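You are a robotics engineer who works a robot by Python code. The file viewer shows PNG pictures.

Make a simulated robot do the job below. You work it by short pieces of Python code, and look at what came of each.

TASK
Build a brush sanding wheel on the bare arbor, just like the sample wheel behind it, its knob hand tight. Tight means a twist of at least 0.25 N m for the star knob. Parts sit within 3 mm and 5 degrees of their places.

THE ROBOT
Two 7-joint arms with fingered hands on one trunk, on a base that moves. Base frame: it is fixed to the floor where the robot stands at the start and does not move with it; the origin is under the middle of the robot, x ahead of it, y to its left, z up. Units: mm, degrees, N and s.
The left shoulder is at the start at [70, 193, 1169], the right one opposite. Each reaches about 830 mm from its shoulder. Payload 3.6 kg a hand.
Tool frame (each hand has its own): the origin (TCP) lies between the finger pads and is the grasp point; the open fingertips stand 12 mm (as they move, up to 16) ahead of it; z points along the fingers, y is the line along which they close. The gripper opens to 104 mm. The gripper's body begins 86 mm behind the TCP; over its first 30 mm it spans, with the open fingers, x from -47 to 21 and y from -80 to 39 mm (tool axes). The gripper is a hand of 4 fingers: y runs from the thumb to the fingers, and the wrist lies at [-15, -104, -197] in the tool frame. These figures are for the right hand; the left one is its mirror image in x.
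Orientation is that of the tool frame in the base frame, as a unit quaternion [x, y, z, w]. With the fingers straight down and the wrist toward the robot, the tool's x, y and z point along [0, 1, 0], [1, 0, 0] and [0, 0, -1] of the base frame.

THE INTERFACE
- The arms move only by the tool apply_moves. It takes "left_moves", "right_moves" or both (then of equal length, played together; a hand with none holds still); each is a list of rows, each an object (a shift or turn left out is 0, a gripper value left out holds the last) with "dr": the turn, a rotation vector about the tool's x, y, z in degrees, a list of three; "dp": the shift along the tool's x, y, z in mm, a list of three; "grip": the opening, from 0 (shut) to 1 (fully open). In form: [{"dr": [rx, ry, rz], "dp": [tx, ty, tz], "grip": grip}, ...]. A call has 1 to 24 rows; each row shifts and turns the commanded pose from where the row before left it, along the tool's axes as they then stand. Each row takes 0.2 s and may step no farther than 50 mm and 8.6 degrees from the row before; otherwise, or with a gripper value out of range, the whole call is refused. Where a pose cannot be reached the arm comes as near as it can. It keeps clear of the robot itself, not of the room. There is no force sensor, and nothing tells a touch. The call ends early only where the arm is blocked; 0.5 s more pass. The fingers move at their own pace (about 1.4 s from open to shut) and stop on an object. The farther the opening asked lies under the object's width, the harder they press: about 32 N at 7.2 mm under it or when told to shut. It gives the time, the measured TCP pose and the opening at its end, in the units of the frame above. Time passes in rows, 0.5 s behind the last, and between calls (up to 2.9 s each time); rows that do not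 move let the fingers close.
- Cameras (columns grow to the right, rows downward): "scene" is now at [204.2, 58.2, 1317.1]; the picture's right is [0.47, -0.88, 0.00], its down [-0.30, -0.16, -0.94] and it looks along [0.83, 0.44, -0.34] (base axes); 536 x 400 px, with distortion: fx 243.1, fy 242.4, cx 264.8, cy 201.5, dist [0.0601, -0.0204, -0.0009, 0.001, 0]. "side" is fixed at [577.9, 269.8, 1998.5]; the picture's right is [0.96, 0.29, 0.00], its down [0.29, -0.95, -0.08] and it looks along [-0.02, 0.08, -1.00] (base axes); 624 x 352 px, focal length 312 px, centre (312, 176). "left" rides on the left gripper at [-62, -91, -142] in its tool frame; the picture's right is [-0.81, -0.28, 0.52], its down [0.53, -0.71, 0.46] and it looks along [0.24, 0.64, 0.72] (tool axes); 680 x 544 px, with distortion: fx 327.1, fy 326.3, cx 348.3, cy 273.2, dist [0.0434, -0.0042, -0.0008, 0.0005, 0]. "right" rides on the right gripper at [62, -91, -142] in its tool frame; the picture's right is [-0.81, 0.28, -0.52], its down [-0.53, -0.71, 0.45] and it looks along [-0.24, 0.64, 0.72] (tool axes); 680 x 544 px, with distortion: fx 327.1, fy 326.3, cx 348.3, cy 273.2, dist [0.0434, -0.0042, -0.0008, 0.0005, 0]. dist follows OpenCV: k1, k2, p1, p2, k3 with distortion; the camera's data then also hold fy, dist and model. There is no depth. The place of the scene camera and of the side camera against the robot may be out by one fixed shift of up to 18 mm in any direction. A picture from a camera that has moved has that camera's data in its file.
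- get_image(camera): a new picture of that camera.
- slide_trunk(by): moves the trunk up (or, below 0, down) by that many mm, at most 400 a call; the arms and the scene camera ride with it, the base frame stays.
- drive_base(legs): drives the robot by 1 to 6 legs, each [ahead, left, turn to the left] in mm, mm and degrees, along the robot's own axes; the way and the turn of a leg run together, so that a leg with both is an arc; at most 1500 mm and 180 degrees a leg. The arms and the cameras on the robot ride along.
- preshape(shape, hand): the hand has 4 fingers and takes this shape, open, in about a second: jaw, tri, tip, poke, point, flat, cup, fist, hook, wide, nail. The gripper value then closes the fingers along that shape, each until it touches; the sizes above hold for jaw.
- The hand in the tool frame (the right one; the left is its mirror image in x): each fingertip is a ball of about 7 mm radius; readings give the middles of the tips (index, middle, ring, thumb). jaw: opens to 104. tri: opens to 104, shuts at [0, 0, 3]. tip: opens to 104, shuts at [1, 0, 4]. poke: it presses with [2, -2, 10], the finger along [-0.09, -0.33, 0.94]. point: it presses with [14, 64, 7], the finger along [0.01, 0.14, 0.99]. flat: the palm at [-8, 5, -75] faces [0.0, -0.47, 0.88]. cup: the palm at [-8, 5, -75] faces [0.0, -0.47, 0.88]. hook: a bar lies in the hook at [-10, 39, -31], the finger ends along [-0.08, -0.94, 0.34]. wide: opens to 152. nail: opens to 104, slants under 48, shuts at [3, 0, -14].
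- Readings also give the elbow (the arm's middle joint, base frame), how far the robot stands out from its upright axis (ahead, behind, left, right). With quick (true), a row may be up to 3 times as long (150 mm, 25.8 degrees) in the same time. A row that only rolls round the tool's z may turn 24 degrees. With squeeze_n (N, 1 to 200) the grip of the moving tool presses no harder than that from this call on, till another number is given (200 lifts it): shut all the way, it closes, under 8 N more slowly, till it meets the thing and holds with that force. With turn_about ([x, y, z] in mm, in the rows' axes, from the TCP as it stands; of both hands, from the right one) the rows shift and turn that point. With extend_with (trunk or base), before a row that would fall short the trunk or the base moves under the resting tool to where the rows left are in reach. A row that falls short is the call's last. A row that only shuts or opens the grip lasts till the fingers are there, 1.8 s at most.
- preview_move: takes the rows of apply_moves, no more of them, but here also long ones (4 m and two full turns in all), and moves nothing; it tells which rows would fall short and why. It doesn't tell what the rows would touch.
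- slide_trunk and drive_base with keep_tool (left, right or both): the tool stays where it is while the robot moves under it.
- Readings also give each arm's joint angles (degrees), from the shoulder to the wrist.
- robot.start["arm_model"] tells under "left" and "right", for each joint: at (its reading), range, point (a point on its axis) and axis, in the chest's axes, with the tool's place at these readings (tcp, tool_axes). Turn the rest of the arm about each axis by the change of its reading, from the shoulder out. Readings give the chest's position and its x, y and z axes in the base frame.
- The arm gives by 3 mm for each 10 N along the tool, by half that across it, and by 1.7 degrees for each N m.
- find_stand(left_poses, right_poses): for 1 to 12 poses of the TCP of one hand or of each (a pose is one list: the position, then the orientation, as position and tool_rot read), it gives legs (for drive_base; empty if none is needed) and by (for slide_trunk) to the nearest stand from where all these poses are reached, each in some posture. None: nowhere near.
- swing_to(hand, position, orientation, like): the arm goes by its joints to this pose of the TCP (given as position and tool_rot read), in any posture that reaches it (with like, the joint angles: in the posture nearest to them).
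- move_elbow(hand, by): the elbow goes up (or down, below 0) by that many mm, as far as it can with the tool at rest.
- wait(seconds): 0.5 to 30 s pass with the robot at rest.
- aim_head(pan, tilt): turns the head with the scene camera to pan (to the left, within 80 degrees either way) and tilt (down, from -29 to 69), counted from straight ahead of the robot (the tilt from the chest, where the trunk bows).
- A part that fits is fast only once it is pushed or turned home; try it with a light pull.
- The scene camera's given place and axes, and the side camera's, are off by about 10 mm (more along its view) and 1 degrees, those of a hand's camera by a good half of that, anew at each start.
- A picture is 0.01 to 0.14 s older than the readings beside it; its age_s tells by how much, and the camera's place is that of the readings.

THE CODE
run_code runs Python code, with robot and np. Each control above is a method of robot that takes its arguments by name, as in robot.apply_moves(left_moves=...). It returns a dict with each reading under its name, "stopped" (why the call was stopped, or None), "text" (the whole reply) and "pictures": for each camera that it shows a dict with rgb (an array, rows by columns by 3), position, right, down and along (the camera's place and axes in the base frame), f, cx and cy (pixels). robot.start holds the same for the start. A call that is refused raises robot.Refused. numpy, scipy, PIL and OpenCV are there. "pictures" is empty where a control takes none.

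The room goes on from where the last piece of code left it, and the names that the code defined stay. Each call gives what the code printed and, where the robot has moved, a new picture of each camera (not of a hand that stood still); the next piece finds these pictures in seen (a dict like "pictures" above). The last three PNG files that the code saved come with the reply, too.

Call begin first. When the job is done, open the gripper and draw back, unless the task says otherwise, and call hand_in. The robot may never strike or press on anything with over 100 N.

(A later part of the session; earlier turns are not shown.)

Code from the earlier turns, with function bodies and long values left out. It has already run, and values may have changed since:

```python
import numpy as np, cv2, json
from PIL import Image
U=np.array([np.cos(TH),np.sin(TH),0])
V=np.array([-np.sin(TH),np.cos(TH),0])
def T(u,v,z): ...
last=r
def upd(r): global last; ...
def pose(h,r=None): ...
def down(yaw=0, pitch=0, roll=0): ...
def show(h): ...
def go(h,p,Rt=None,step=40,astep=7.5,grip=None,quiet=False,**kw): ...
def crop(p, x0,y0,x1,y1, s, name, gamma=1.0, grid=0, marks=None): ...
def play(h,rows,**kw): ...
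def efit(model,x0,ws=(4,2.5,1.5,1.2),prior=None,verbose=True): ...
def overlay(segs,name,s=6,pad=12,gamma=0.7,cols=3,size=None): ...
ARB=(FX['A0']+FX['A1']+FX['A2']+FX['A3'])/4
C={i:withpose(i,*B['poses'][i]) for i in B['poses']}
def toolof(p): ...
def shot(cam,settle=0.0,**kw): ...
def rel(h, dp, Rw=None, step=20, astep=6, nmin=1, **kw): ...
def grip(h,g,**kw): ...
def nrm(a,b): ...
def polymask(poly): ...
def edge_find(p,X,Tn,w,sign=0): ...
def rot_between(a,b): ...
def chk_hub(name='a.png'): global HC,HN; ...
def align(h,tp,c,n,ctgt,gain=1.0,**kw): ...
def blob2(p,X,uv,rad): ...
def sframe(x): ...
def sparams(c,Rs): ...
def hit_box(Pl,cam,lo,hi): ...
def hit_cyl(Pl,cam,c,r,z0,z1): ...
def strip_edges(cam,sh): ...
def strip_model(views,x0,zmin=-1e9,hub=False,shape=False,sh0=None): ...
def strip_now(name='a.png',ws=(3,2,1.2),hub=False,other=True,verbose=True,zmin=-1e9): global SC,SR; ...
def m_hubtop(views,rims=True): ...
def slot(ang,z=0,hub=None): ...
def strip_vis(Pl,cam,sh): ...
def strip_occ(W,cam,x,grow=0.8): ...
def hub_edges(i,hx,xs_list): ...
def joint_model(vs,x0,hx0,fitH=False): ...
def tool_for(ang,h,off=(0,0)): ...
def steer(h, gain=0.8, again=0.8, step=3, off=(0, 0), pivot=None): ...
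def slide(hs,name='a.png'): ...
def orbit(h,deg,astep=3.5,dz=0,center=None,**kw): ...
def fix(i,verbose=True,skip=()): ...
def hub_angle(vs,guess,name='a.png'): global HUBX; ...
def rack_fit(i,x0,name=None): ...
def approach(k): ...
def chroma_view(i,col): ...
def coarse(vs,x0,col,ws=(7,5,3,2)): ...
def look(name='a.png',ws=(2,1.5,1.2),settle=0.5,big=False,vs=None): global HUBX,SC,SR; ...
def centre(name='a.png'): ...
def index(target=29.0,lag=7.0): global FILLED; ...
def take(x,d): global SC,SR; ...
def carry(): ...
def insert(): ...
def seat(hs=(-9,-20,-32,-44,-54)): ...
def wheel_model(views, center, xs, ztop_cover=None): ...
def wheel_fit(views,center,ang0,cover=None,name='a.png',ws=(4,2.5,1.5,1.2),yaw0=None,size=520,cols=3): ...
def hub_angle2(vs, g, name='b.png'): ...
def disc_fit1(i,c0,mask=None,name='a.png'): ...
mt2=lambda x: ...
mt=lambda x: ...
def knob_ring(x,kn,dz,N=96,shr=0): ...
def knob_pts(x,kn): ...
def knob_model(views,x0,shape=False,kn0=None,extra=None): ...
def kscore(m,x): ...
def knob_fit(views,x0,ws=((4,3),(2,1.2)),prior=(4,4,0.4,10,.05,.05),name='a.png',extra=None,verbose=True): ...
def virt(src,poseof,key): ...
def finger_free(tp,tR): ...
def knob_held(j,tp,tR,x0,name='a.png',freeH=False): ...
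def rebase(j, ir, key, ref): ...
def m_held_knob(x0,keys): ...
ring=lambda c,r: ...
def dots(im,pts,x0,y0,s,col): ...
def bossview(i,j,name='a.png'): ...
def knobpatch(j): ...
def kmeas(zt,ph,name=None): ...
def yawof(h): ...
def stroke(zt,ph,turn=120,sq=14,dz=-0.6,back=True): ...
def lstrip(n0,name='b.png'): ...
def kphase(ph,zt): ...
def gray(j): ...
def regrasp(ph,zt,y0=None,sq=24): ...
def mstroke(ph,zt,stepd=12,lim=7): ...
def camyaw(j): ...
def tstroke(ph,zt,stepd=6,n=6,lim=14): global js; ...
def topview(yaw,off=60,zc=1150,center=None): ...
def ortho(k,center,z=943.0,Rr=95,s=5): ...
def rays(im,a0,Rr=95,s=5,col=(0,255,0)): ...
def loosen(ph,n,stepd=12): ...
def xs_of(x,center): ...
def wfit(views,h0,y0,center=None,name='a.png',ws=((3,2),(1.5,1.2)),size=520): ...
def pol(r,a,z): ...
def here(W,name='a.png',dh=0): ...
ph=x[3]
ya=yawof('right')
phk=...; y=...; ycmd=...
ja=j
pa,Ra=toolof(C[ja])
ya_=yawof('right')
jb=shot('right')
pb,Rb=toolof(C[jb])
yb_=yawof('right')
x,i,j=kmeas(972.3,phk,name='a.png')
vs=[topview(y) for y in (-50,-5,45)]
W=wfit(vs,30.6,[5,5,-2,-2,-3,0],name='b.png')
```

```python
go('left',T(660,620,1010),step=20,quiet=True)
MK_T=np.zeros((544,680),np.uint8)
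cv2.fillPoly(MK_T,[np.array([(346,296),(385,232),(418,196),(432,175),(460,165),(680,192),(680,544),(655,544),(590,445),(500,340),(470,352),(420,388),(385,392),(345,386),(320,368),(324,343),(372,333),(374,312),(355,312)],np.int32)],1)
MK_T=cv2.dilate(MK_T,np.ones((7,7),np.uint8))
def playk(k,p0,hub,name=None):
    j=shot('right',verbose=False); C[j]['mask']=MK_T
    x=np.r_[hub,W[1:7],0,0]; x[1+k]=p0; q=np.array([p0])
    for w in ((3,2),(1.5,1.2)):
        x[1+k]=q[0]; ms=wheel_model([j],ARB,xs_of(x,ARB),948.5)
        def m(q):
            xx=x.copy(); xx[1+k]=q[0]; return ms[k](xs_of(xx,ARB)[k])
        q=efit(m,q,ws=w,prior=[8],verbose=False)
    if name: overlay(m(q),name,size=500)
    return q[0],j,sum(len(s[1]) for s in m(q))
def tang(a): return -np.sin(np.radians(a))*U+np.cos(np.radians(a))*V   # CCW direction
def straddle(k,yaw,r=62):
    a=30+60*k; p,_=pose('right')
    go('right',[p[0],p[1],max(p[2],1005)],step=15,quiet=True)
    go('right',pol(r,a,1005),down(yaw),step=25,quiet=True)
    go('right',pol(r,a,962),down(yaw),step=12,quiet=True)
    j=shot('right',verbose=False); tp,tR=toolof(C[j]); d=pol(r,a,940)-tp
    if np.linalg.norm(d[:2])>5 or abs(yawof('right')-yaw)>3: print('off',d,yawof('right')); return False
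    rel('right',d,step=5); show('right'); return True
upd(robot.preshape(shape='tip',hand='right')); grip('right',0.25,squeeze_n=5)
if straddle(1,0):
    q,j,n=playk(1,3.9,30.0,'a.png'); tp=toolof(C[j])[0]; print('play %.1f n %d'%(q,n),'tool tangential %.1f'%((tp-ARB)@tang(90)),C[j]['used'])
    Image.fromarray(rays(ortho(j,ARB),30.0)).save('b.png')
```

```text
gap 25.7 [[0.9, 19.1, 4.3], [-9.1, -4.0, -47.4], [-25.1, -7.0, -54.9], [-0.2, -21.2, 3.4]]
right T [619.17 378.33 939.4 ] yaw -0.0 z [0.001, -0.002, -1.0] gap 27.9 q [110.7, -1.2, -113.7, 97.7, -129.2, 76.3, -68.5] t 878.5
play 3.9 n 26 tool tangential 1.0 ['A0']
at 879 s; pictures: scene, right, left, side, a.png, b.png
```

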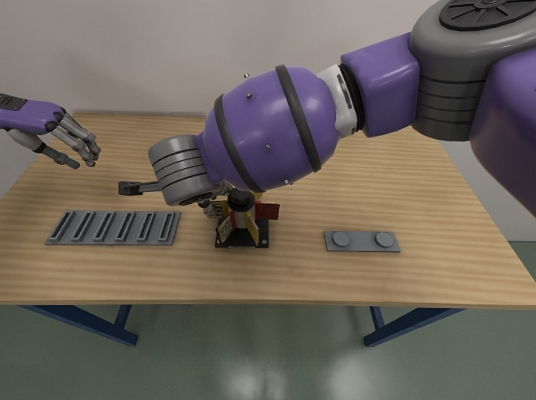

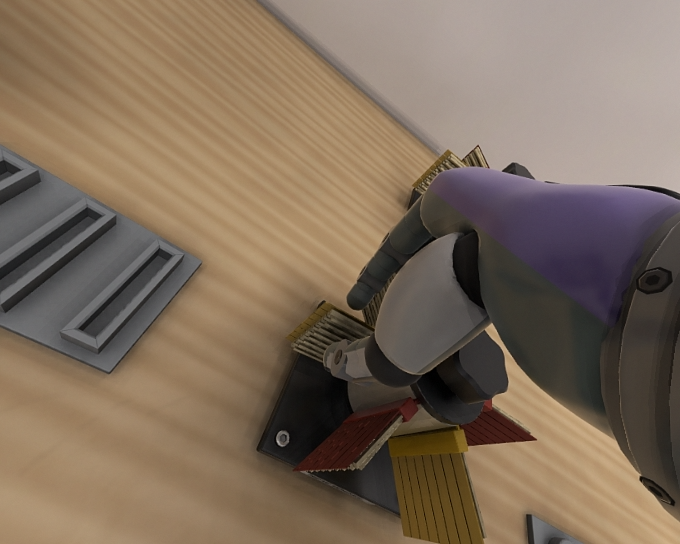

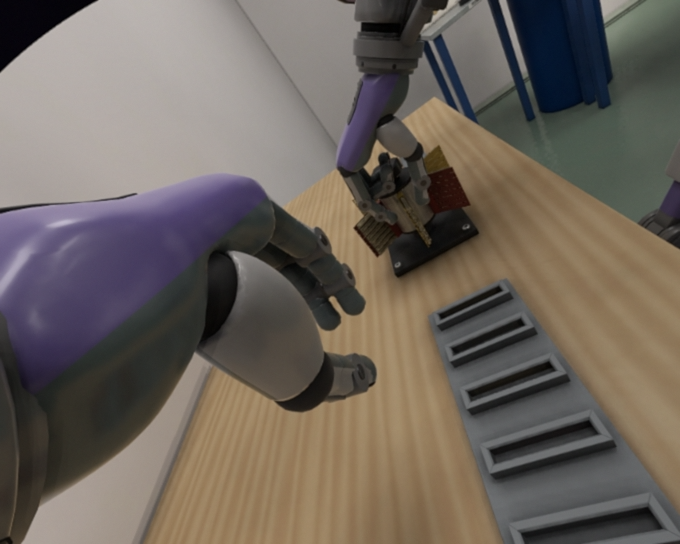

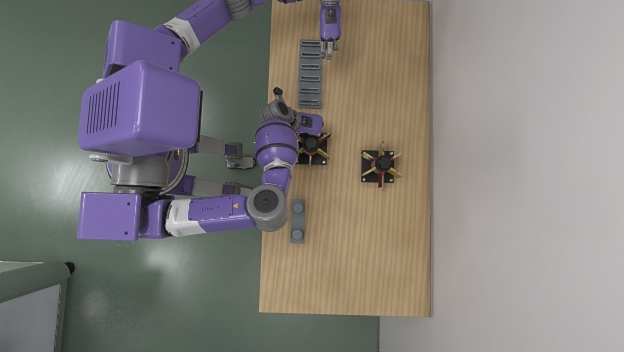

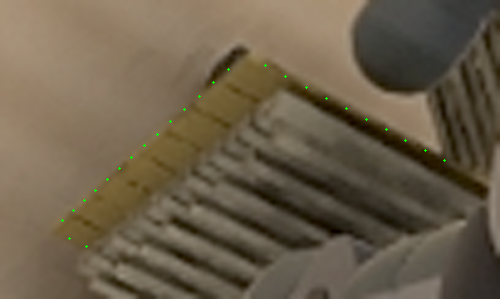

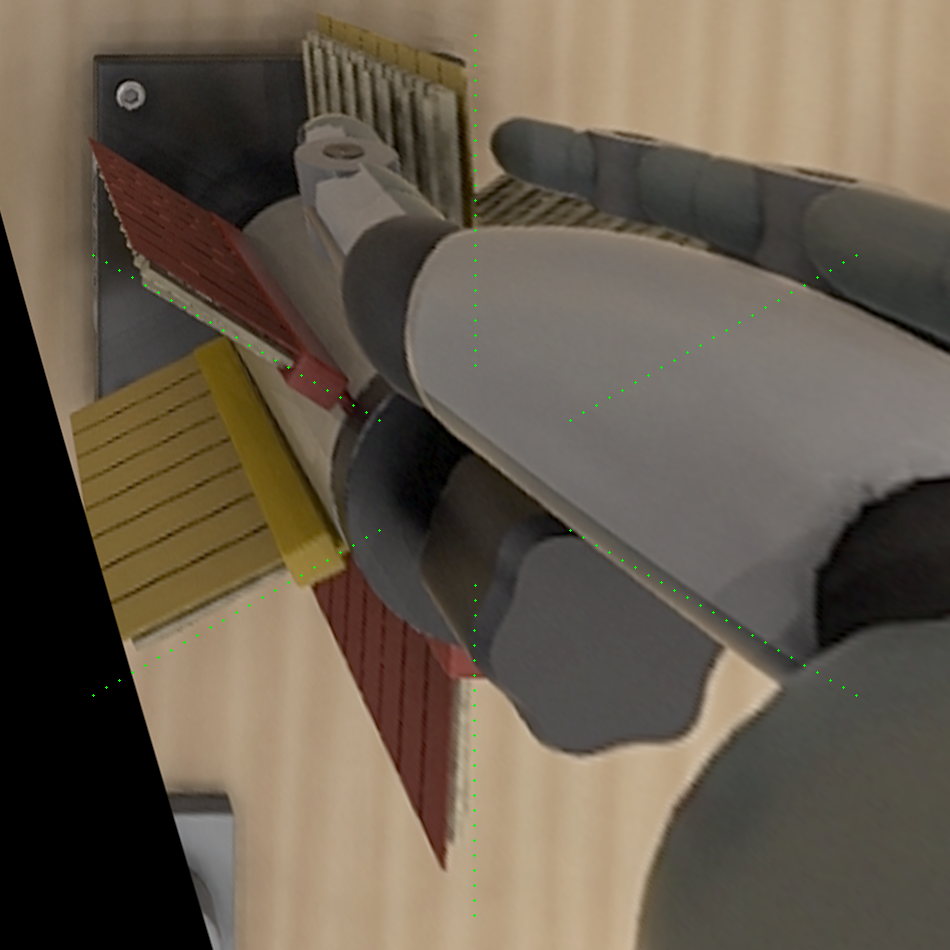

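```python
print(last['right_fingertips'], last['right_finger_gap'])
i=shot('left'); crop(C[i],320,100,480,260,6,'c.png',gamma=0.6)
upd(robot.wait(seconds=1.0)); print(last['right_fingertips'], last['right_finger_gap'])
crop(C[j],300,260,540,460,4,'b.png',gamma=0.6);
```

```text
[[0.9, 19.1, 4.3], [-9.1, -4.0, -47.4], [-25.1, -7.0, -54.9], [-0.2, -21.2, 3.4]] 27.9
fix 546 left [] [0. 0. 0. 0. 0. 0.] res None
[[0.9, 19.1, 4.3], [-9.1, -4.0, -47.4], [-25.1, -7.0, -54.9], [-0.2, -21.2, 3.4]] 27.9
at 880 s; pictures: scene, side, c.png, b.png
```

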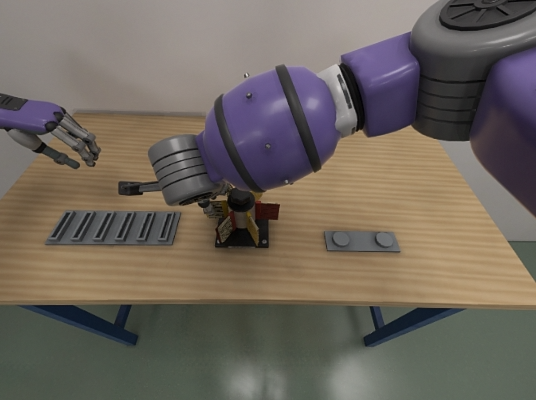

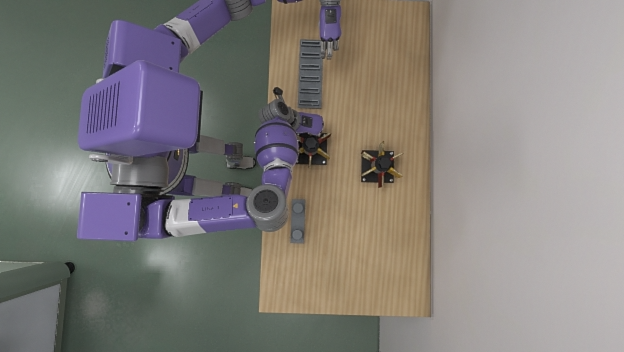

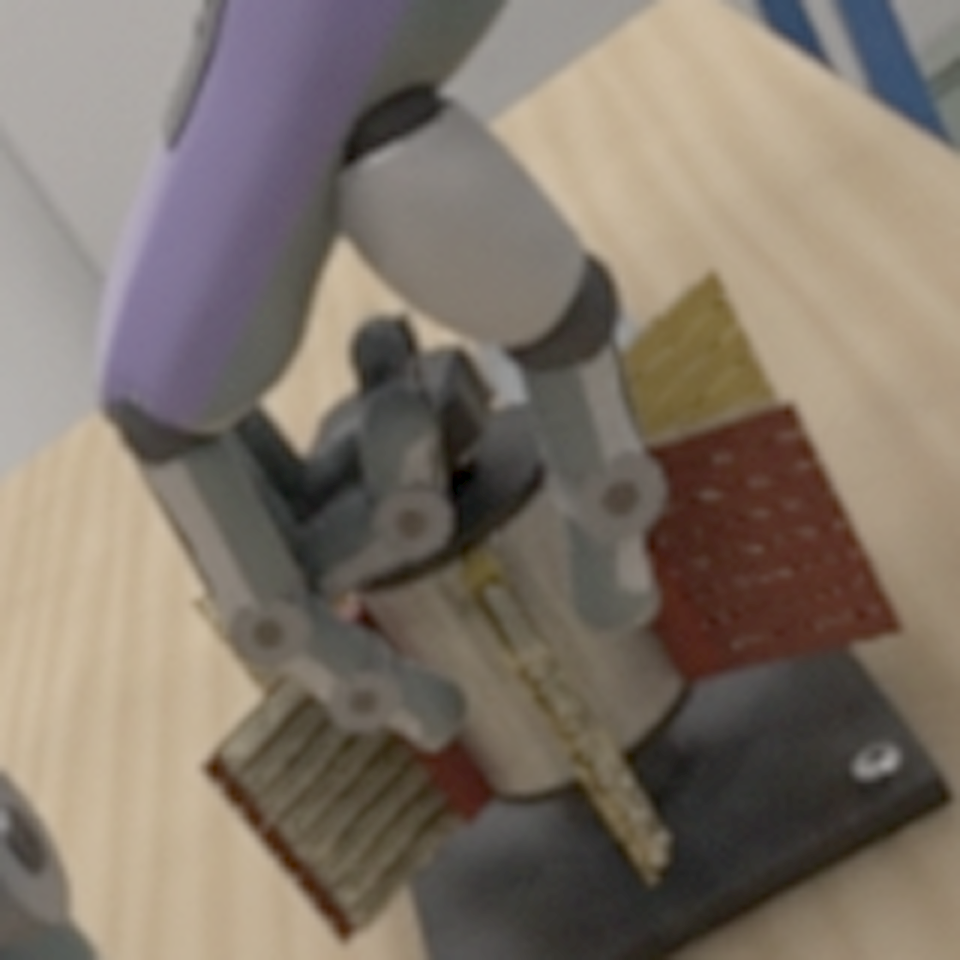

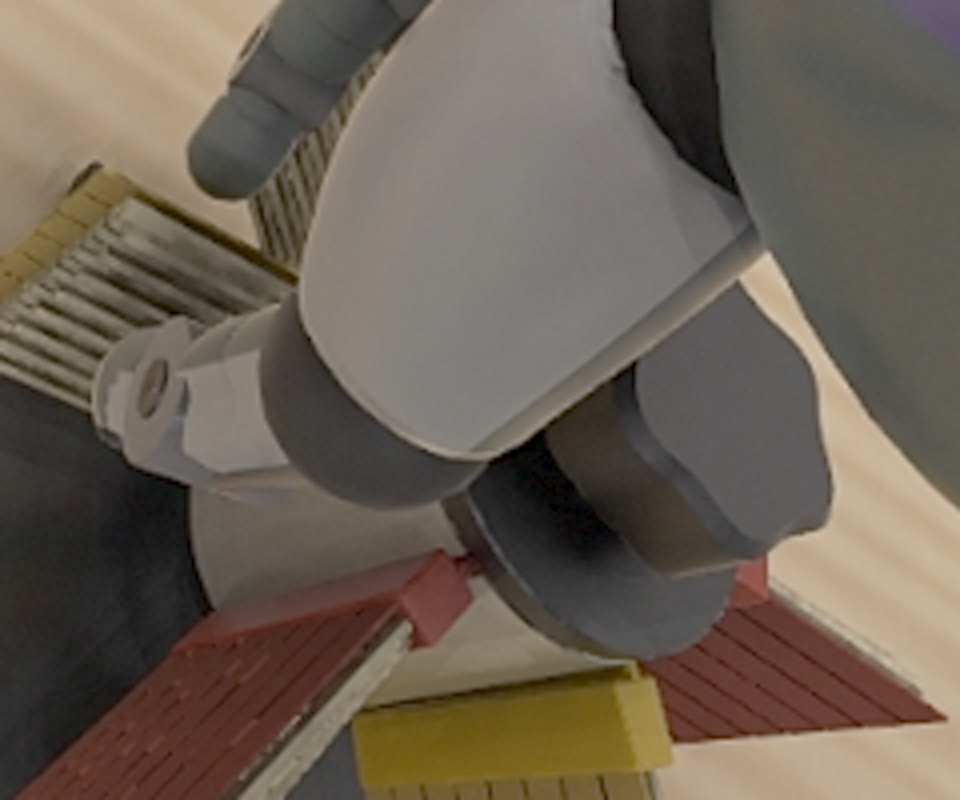

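```python
def nudge(k,q0,first=7.0,maxn=8,tol=0.7):
    a=30+60*k; sg=-np.sign(q0); q=q0
    rel('right',tang(a)*sg*first,step=1.5); tot=first
    for it in range(maxn+1):
        q,j,n=playk(k,q,30.0,'a.png'); tp=toolof(C[j])[0]
        print('  moved %.1f play %.1f n %d tool tangential %.1f'%(tot,q,n,(tp-ARB)@tang(a)),C[j]['used'])
        if q*sg>-tol or it==maxn: break
        d=1.2 if abs(q)>1.8 else 0.8
        rel('right',tang(a)*sg*d,step=0.6); tot+=d
    Image.fromarray(rays(ortho(j,ARB),30.0)).save('b.png')
    rel('right',-tang(a)*sg*7,step=2); rel('right',[0,0,65],step=8)
    return q
nudge(1,3.9,7.5,6)
```

```text
moved 7.5 play 3.2 n 25 tool tangential -6.3 ['A0']
  moved 8.7 play 1.8 n 28 tool tangential -7.8 ['A0']
  moved 9.5 play 0.7 n 31 tool tangential -8.4 ['A0']
  moved 10.3 play -1.4 n 31 tool tangential -9.1 ['A0']
at 886 s; pictures: scene, right, side, a.png, b.png
```

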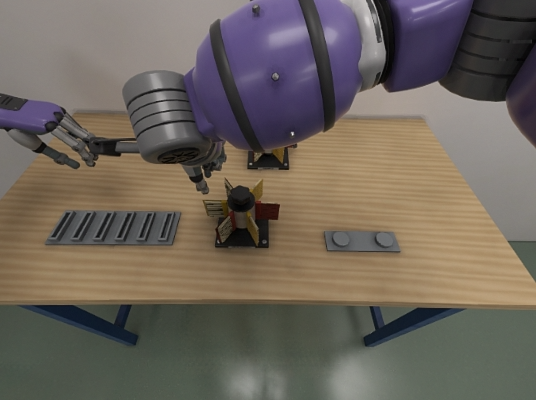

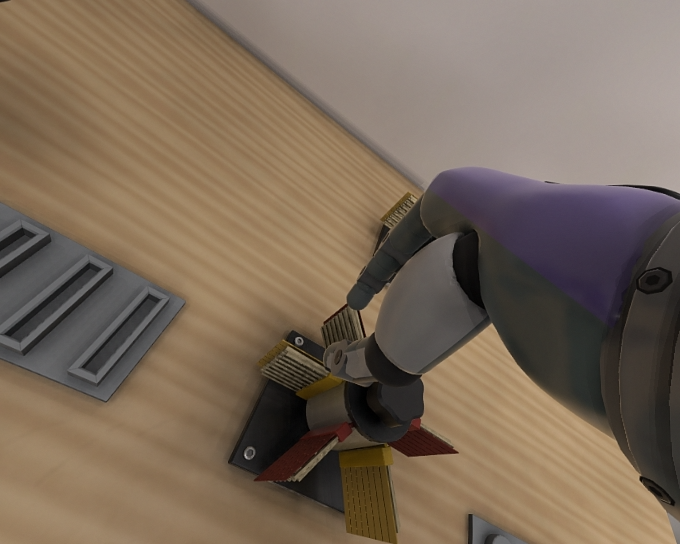

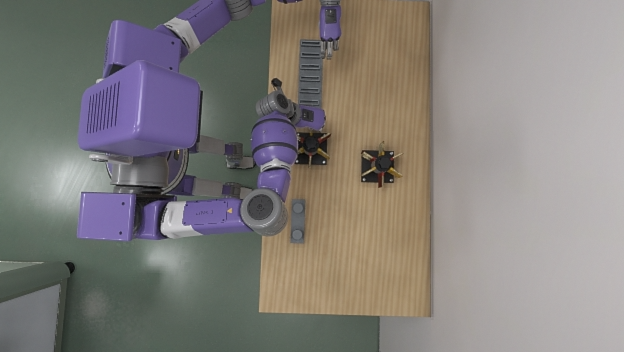

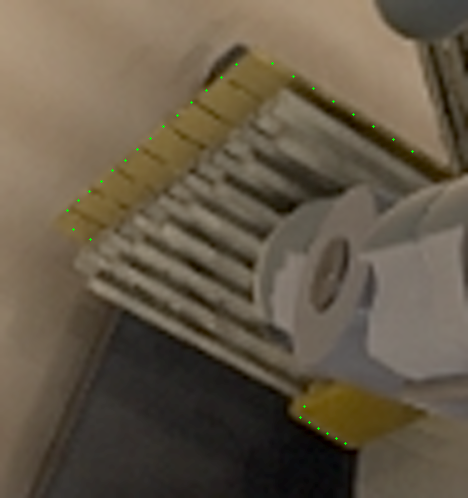

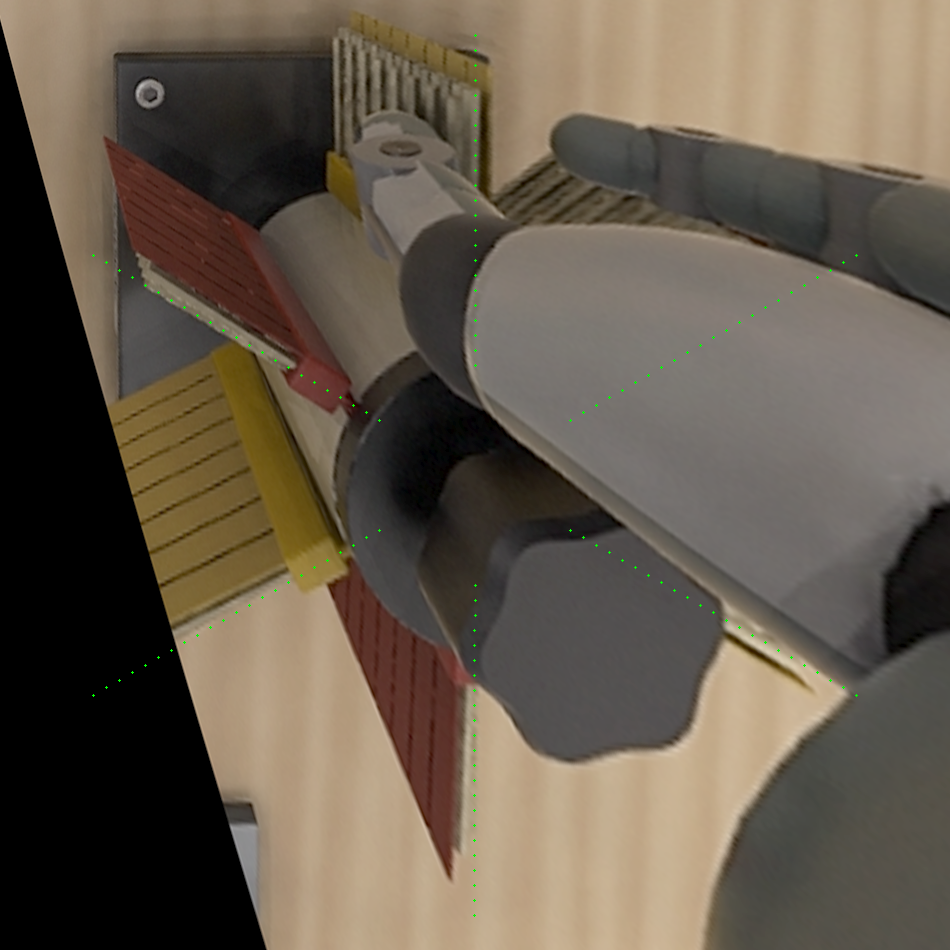

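```python
if straddle(0,-52):
    q,j,n=playk(0,4.5,30.0,'c.png'); tp=toolof(C[j])[0]; t0=(tp-ARB)@tang(30); print('play %.1f n %d'%(q,n),'tool tangential %.1f'%t0,C[j]['used'])
    nudge(0,max(q,3.5),t0+5.5,6,tol=1.2)
```

```text
right T [673.53 348.11 940.6 ] yaw -51.7 z [0.002, 0.0, -1.0] gap 27.9 q [97.9, -10.4, -98.9, 66.3, -125.7, 103.3, -50.9] t 891.0
play 3.0 n 27 tool tangential 0.5 ['A0', 'A1', 'S0', 'S3']
  moved 6.0 play 3.0 n 32 tool tangential -5.7 ['A1', 'S0', 'S3']
  moved 7.2 play 2.5 n 34 tool tangential -6.6 ['A1', 'S0', 'S3']
  moved 8.4 play 1.3 n 36 tool tangential -8.9 ['A1', 'S0', 'S3']
  moved 9.2 play 0.5 n 37 tool tangential -9.5 ['A1', 'S0']
at 898 s; pictures: scene, right, side, c.png, a.png, b.png
```

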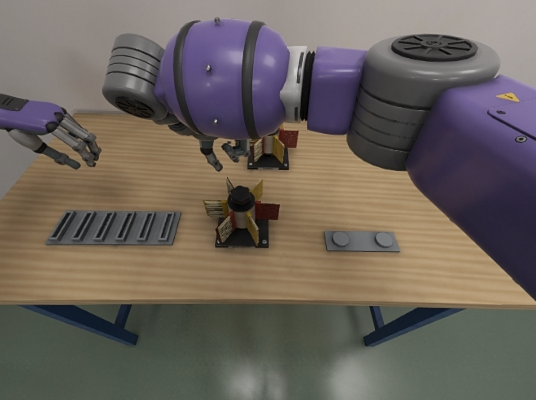

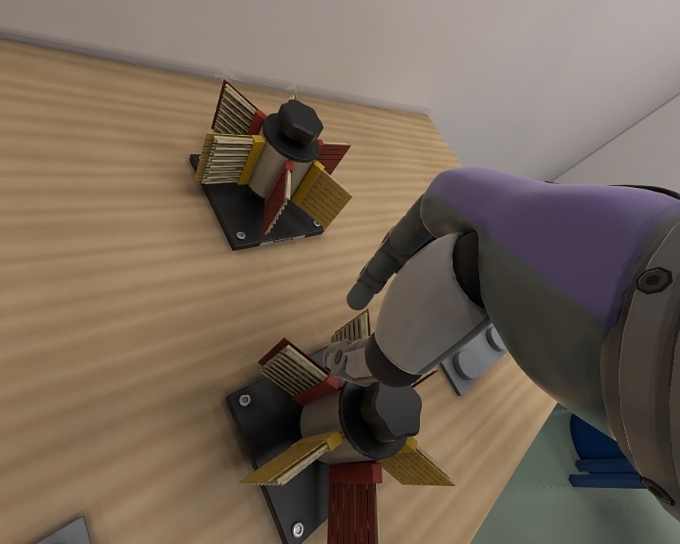

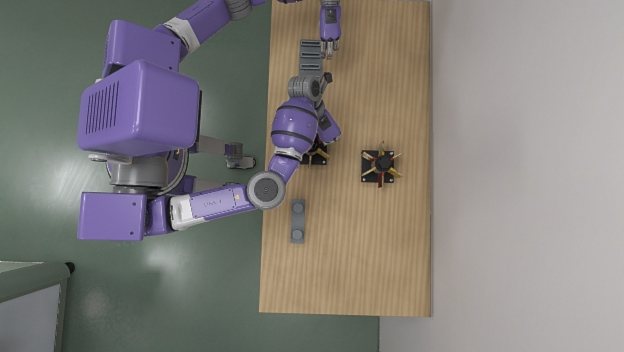

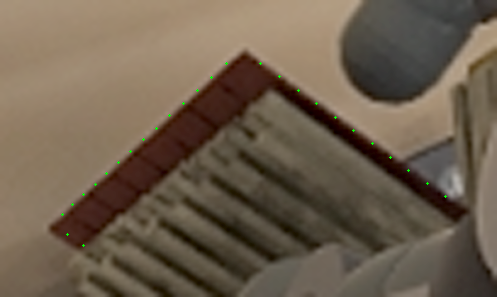

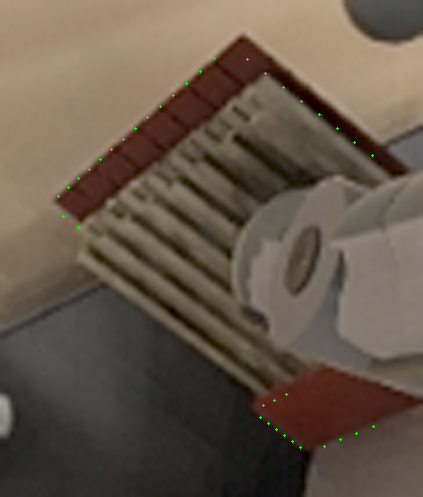

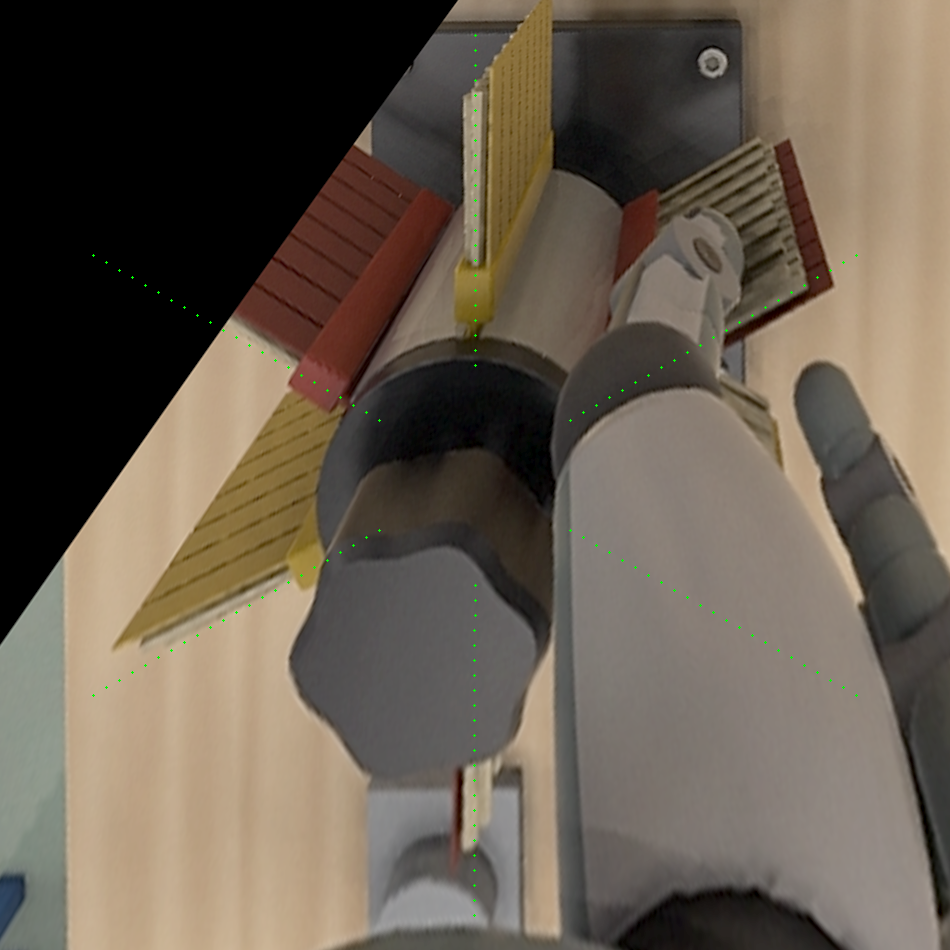

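```python
upd(robot.preshape(shape='tri',hand='right'))
vs=[topview(y) for y in (-50,-5,45)]
W=wfit(vs,30.0,[-0.5,-0.7,-2,-2,-2.5,0],name='a.png')
xs=wheel_fit(vs,ARB,W[0],cover=948.5,name=None,yaw0=W[1:7],ws=(1.5,1.5,1.2,1.2))
Image.fromarray(rays(ortho(vs[1],ARB),30.0)).save('b.png'); Image.fromarray(rays(ortho(vs[0],ARB),30.0)).save('c.png')
```

```text
fix 557 right ['A0', 'A1', 'S0'] [-0.33 -0.33 -0.2  -0.04  0.04  0.1 ] res 0.21
fix 558 right ['A0', 'A1', 'A2', 'S0'] [ 0.24  0.03  0.06 -0.09 -0.01  0.04] res 0.34
fix 559 right ['A2', 'A3', 'S3'] [-0.53 -0.03 -0.58 -0.01  0.09  0.  ] res 0.1
hub 30.0 play [ 0.8 -0.5 -2.2 -2.5 -2.5  0.4] off [-0.  -0.1] n [117, 200, 248, 231, 183, 90] score 0.50
0 root angle 30.1 r 28.4 direction 31.7 tip angle 31.2 top z 944.7 tilt [0.26 1.2 ]
1 root angle 90.4 r 28.7 direction 89.1 tip angle 89.5 top z 943.6 tilt [0.18 1.2 ]
2 root angle 149.9 r 28.9 direction 147.4 tip angle 148.3 top z 944.2 tilt [-0.05  1.13]
3 root angle 209.5 r 29.3 direction 207.3 tip angle 208.1 top z 943.6 tilt [-0.17  0.94]
4 root angle 269.2 r 28.9 direction 268.0 tip angle 268.4 top z 943.3 tilt [-0.81  1.41]
5 root angle 328.3 r 28.3 direction 331.5 tip angle 330.4 top z 944.6 tilt [-0.19  1.12]
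at 905 s; pictures: scene, right, side, a.png, b.png, c.png
```

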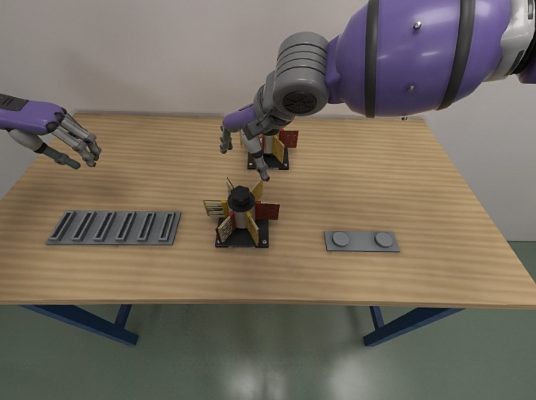

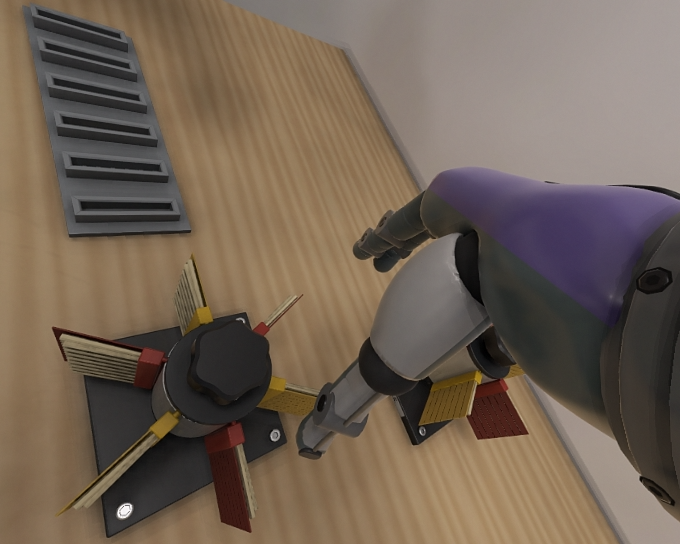

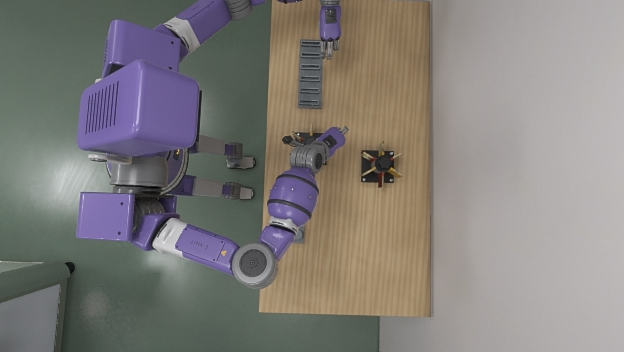

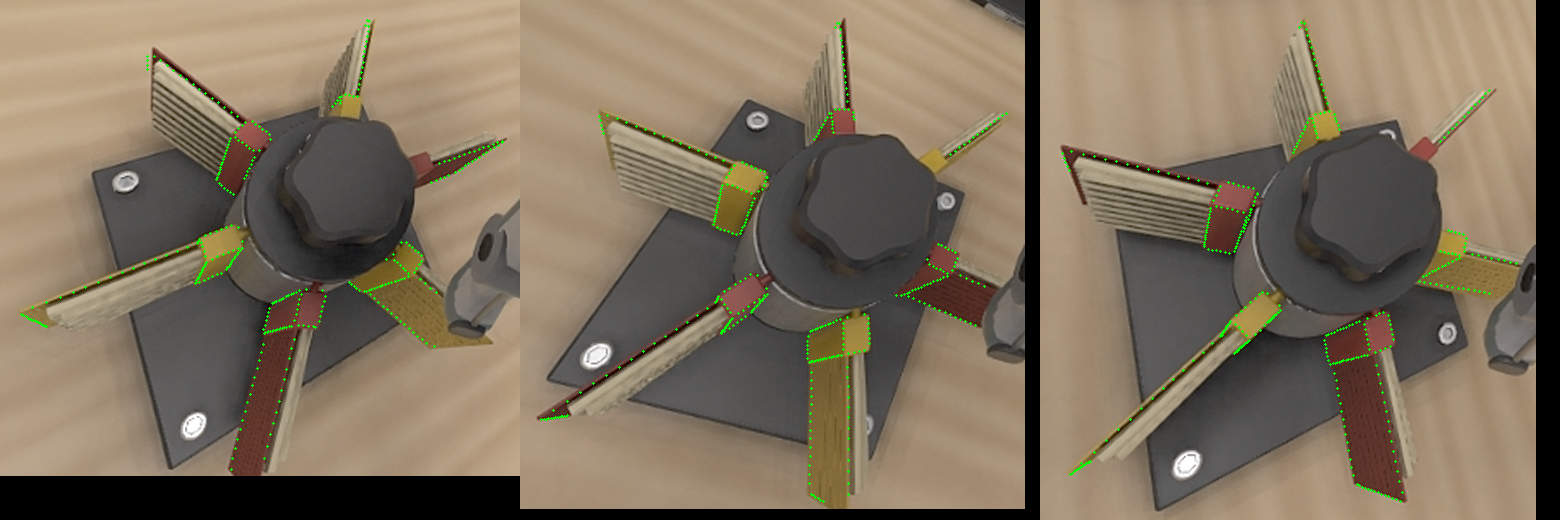

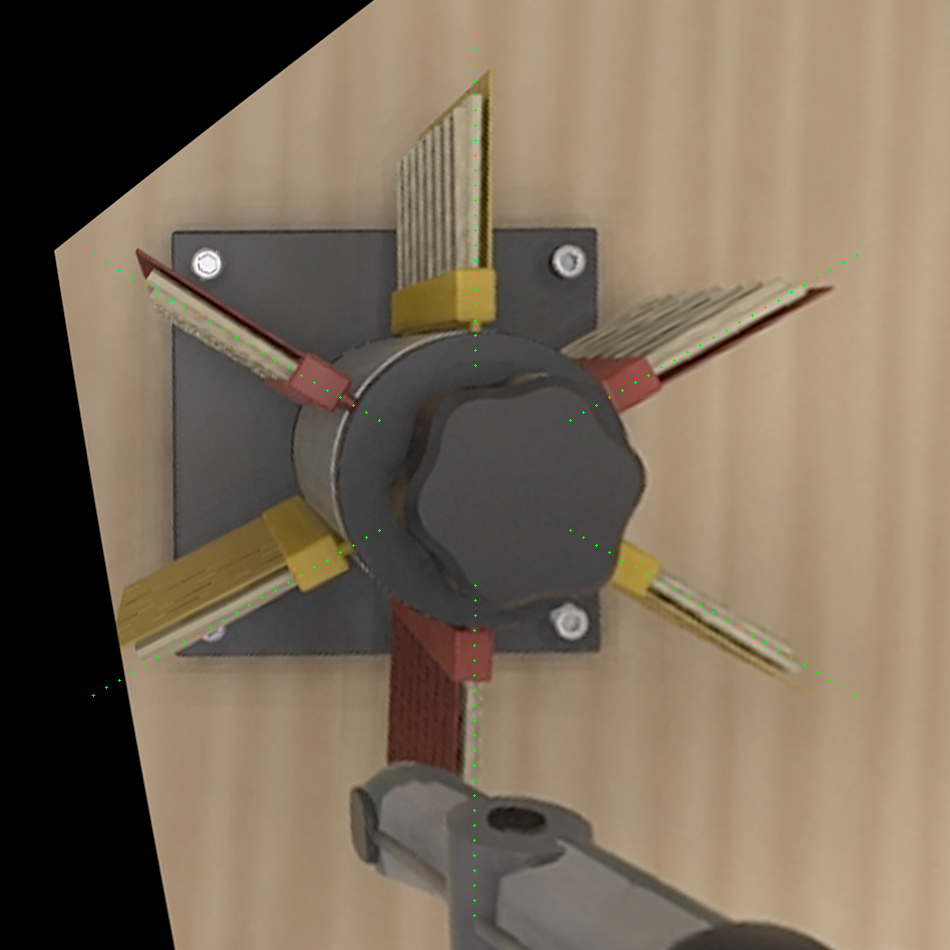

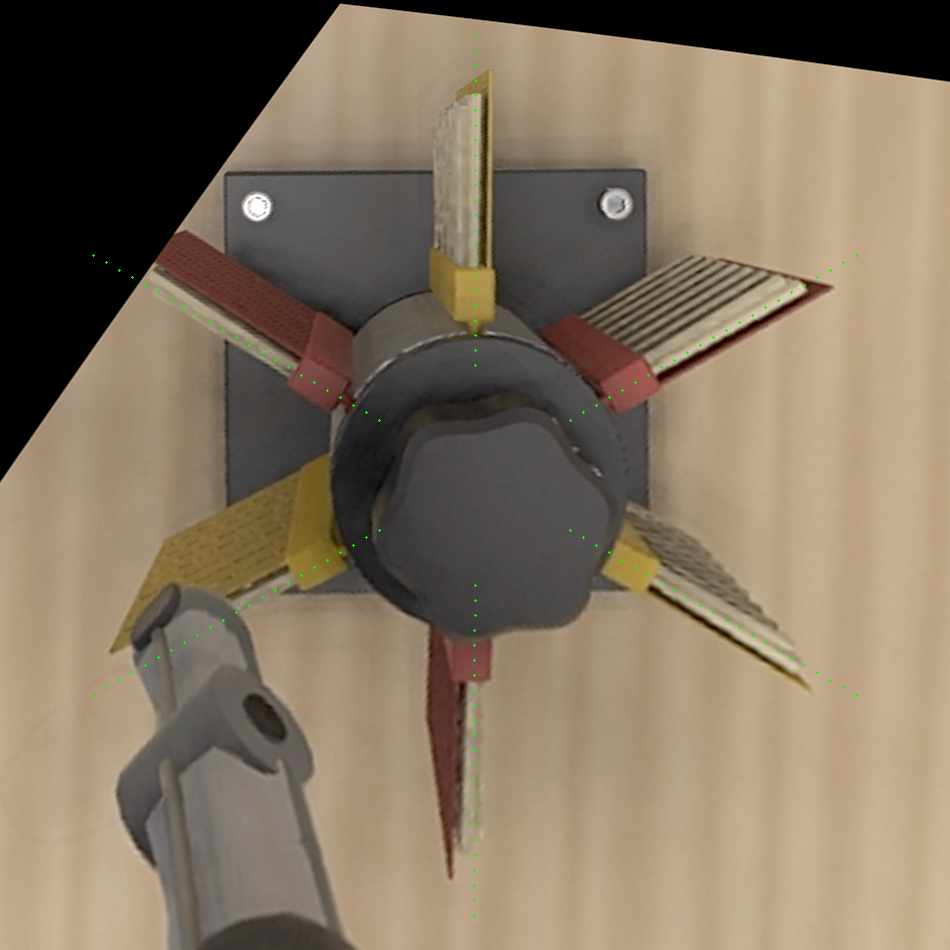

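```python
upd(robot.preshape(shape='tip',hand='right')); grip('right',0.25,squeeze_n=5)
if straddle(2,55):
    q,j,n=playk(2,-2.2,30.0,'c.png'); tp=toolof(C[j])[0]; t0=(tp-ARB)@tang(150); print('play %.1f n %d'%(q,n),'tool tangential %.1f'%t0,C[j]['used'])
    nudge(2,-2.2,7.0-t0,5,tol=0.9)
```

```text
gap 25.4 [[-0.2, 20.0, 4.5], [-8.9, -3.6, -47.8], [-25.1, -7.0, -54.9], [-0.3, -20.8, 3.1]]
right T [567.37 348.12 941.9 ] yaw 54.9 z [0.001, -0.003, -1.0] gap 25.1 q [109.8, 19.6, -113.8, 113.8, -133.6, 44.2, -119.2] t 912.9
play -3.5 n 25 tool tangential -0.0 ['A3', 'S0', 'S3']
  moved 7.0 play -3.2 n 19 tool tangential 6.3 ['A3', 'S0', 'S3']
  moved 8.2 play -3.1 n 19 tool tangential 7.4 ['A3', 'S0', 'S3']
  moved 9.4 play -2.5 n 19 tool tangential 8.6 ['A3', 'S0', 'S3']
  moved 10.6 play 0.1 n 19 tool tangential 10.0 ['A3', 'S0', 'S3']
at 920 s; pictures: scene, right, side, c.png, a.png, b.png
```

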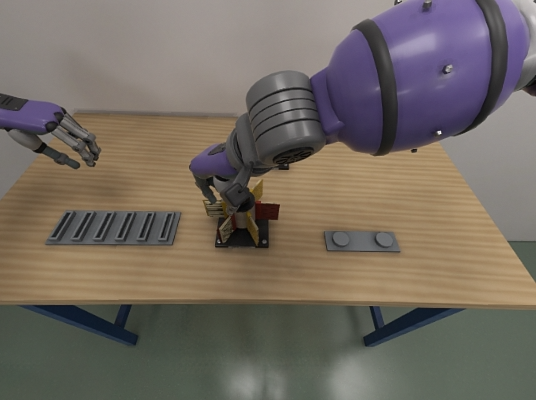

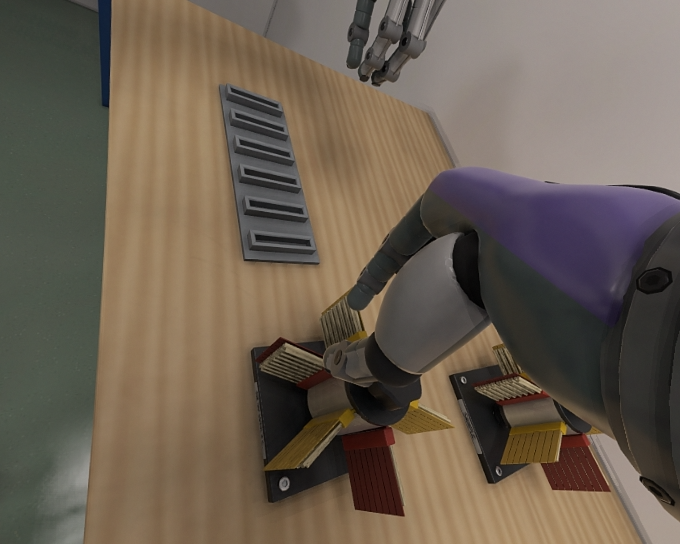

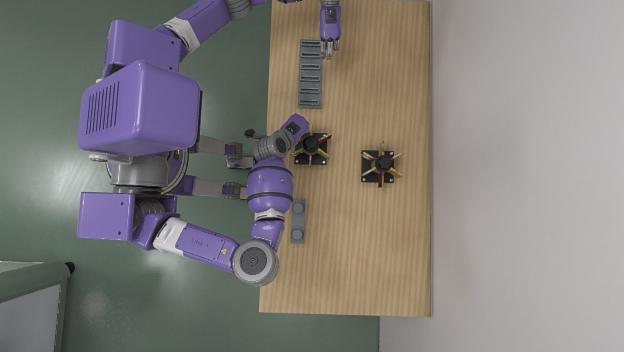

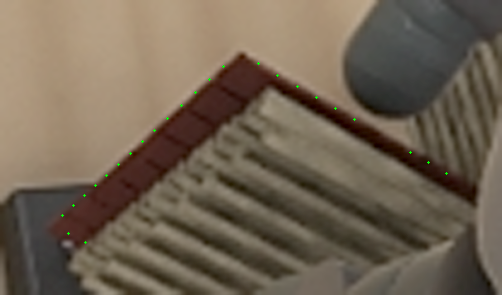

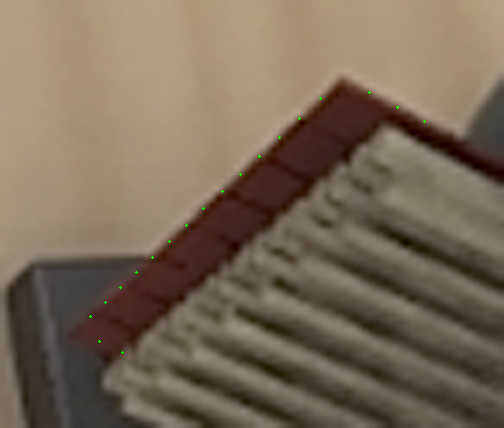

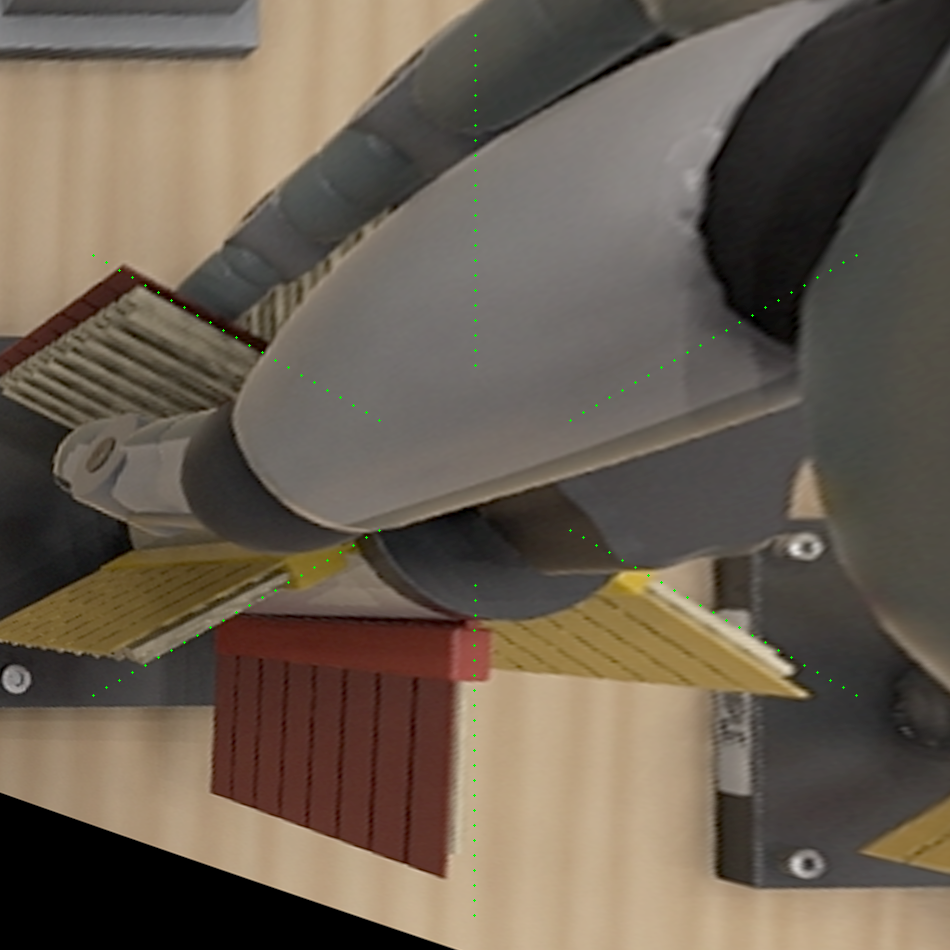

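```python
def nudge2(k,yaw,want=1.6,cap=10.3,r=70):
    a=30+60*k
    if not straddle(k,yaw,r): return
    q0,j,n=playk(k,-2.3,30.0,'c.png'); t=(toolof(C[j])[0]-ARB)@tang(a); print('play %.1f n %d tool %.1f'%(q0,n,t),C[j]['used'])
    rel('right',tang(a)*(6.0-t),step=1.5); q=q0; tot=6.0
    for it in range(7):
        q,j,n=playk(k,q,30.0,'a.png'); t=(toolof(C[j])[0]-ARB)@tang(a)
        print('  cmd %.1f play %.1f n %d tool tangential %.1f'%(tot,q,n,t),C[j]['used'])
        if it==0 and abs(q-q0)<1: q0=(q+q0)/2
        if q-q0>want or t>cap-0.4 or tot>cap+0.7: break
        rel('right',tang(a)*0.9,step=0.5); tot+=0.9
    Image.fromarray(rays(ortho(j,ARB),30.0)).save('b.png')
    rel('right',-tang(a)*7,step=2); rel('right',[0,0,65],step=8)
nudge2(4,0)
```

```text
right T [620.28 244.8  939.7 ] yaw -0.0 z [-0.001, 0.004, -1.0] gap 25.1 q [108.4, 24.8, -113.1, 117.5, -139.8, 76.4, -73.6] t 924.6
play -3.5 n 82 tool -1.3 ['S0', 'S3']
  cmd 6.0 play -3.0 n 77 tool tangential 5.2 ['S0']
  cmd 6.9 play -3.6 n 80 tool tangential 5.9 ['S0']
  cmd 7.8 play -3.6 n 79 tool tangential 7.2 ['S0']
  cmd 8.7 play -3.2 n 79 tool tangential 8.2 ['S0']
  cmd 9.6 play -1.9 n 78 tool tangential 9.1 ['S0']
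  cmd 10.5 play -2.0 n 78 tool tangential 9.0 ['S0']
  cmd 11.4 play -0.9 n 76 tool tangential 10.3 ['S0']
at 933 s; pictures: scene, right, side, c.png, a.png, b.png
```

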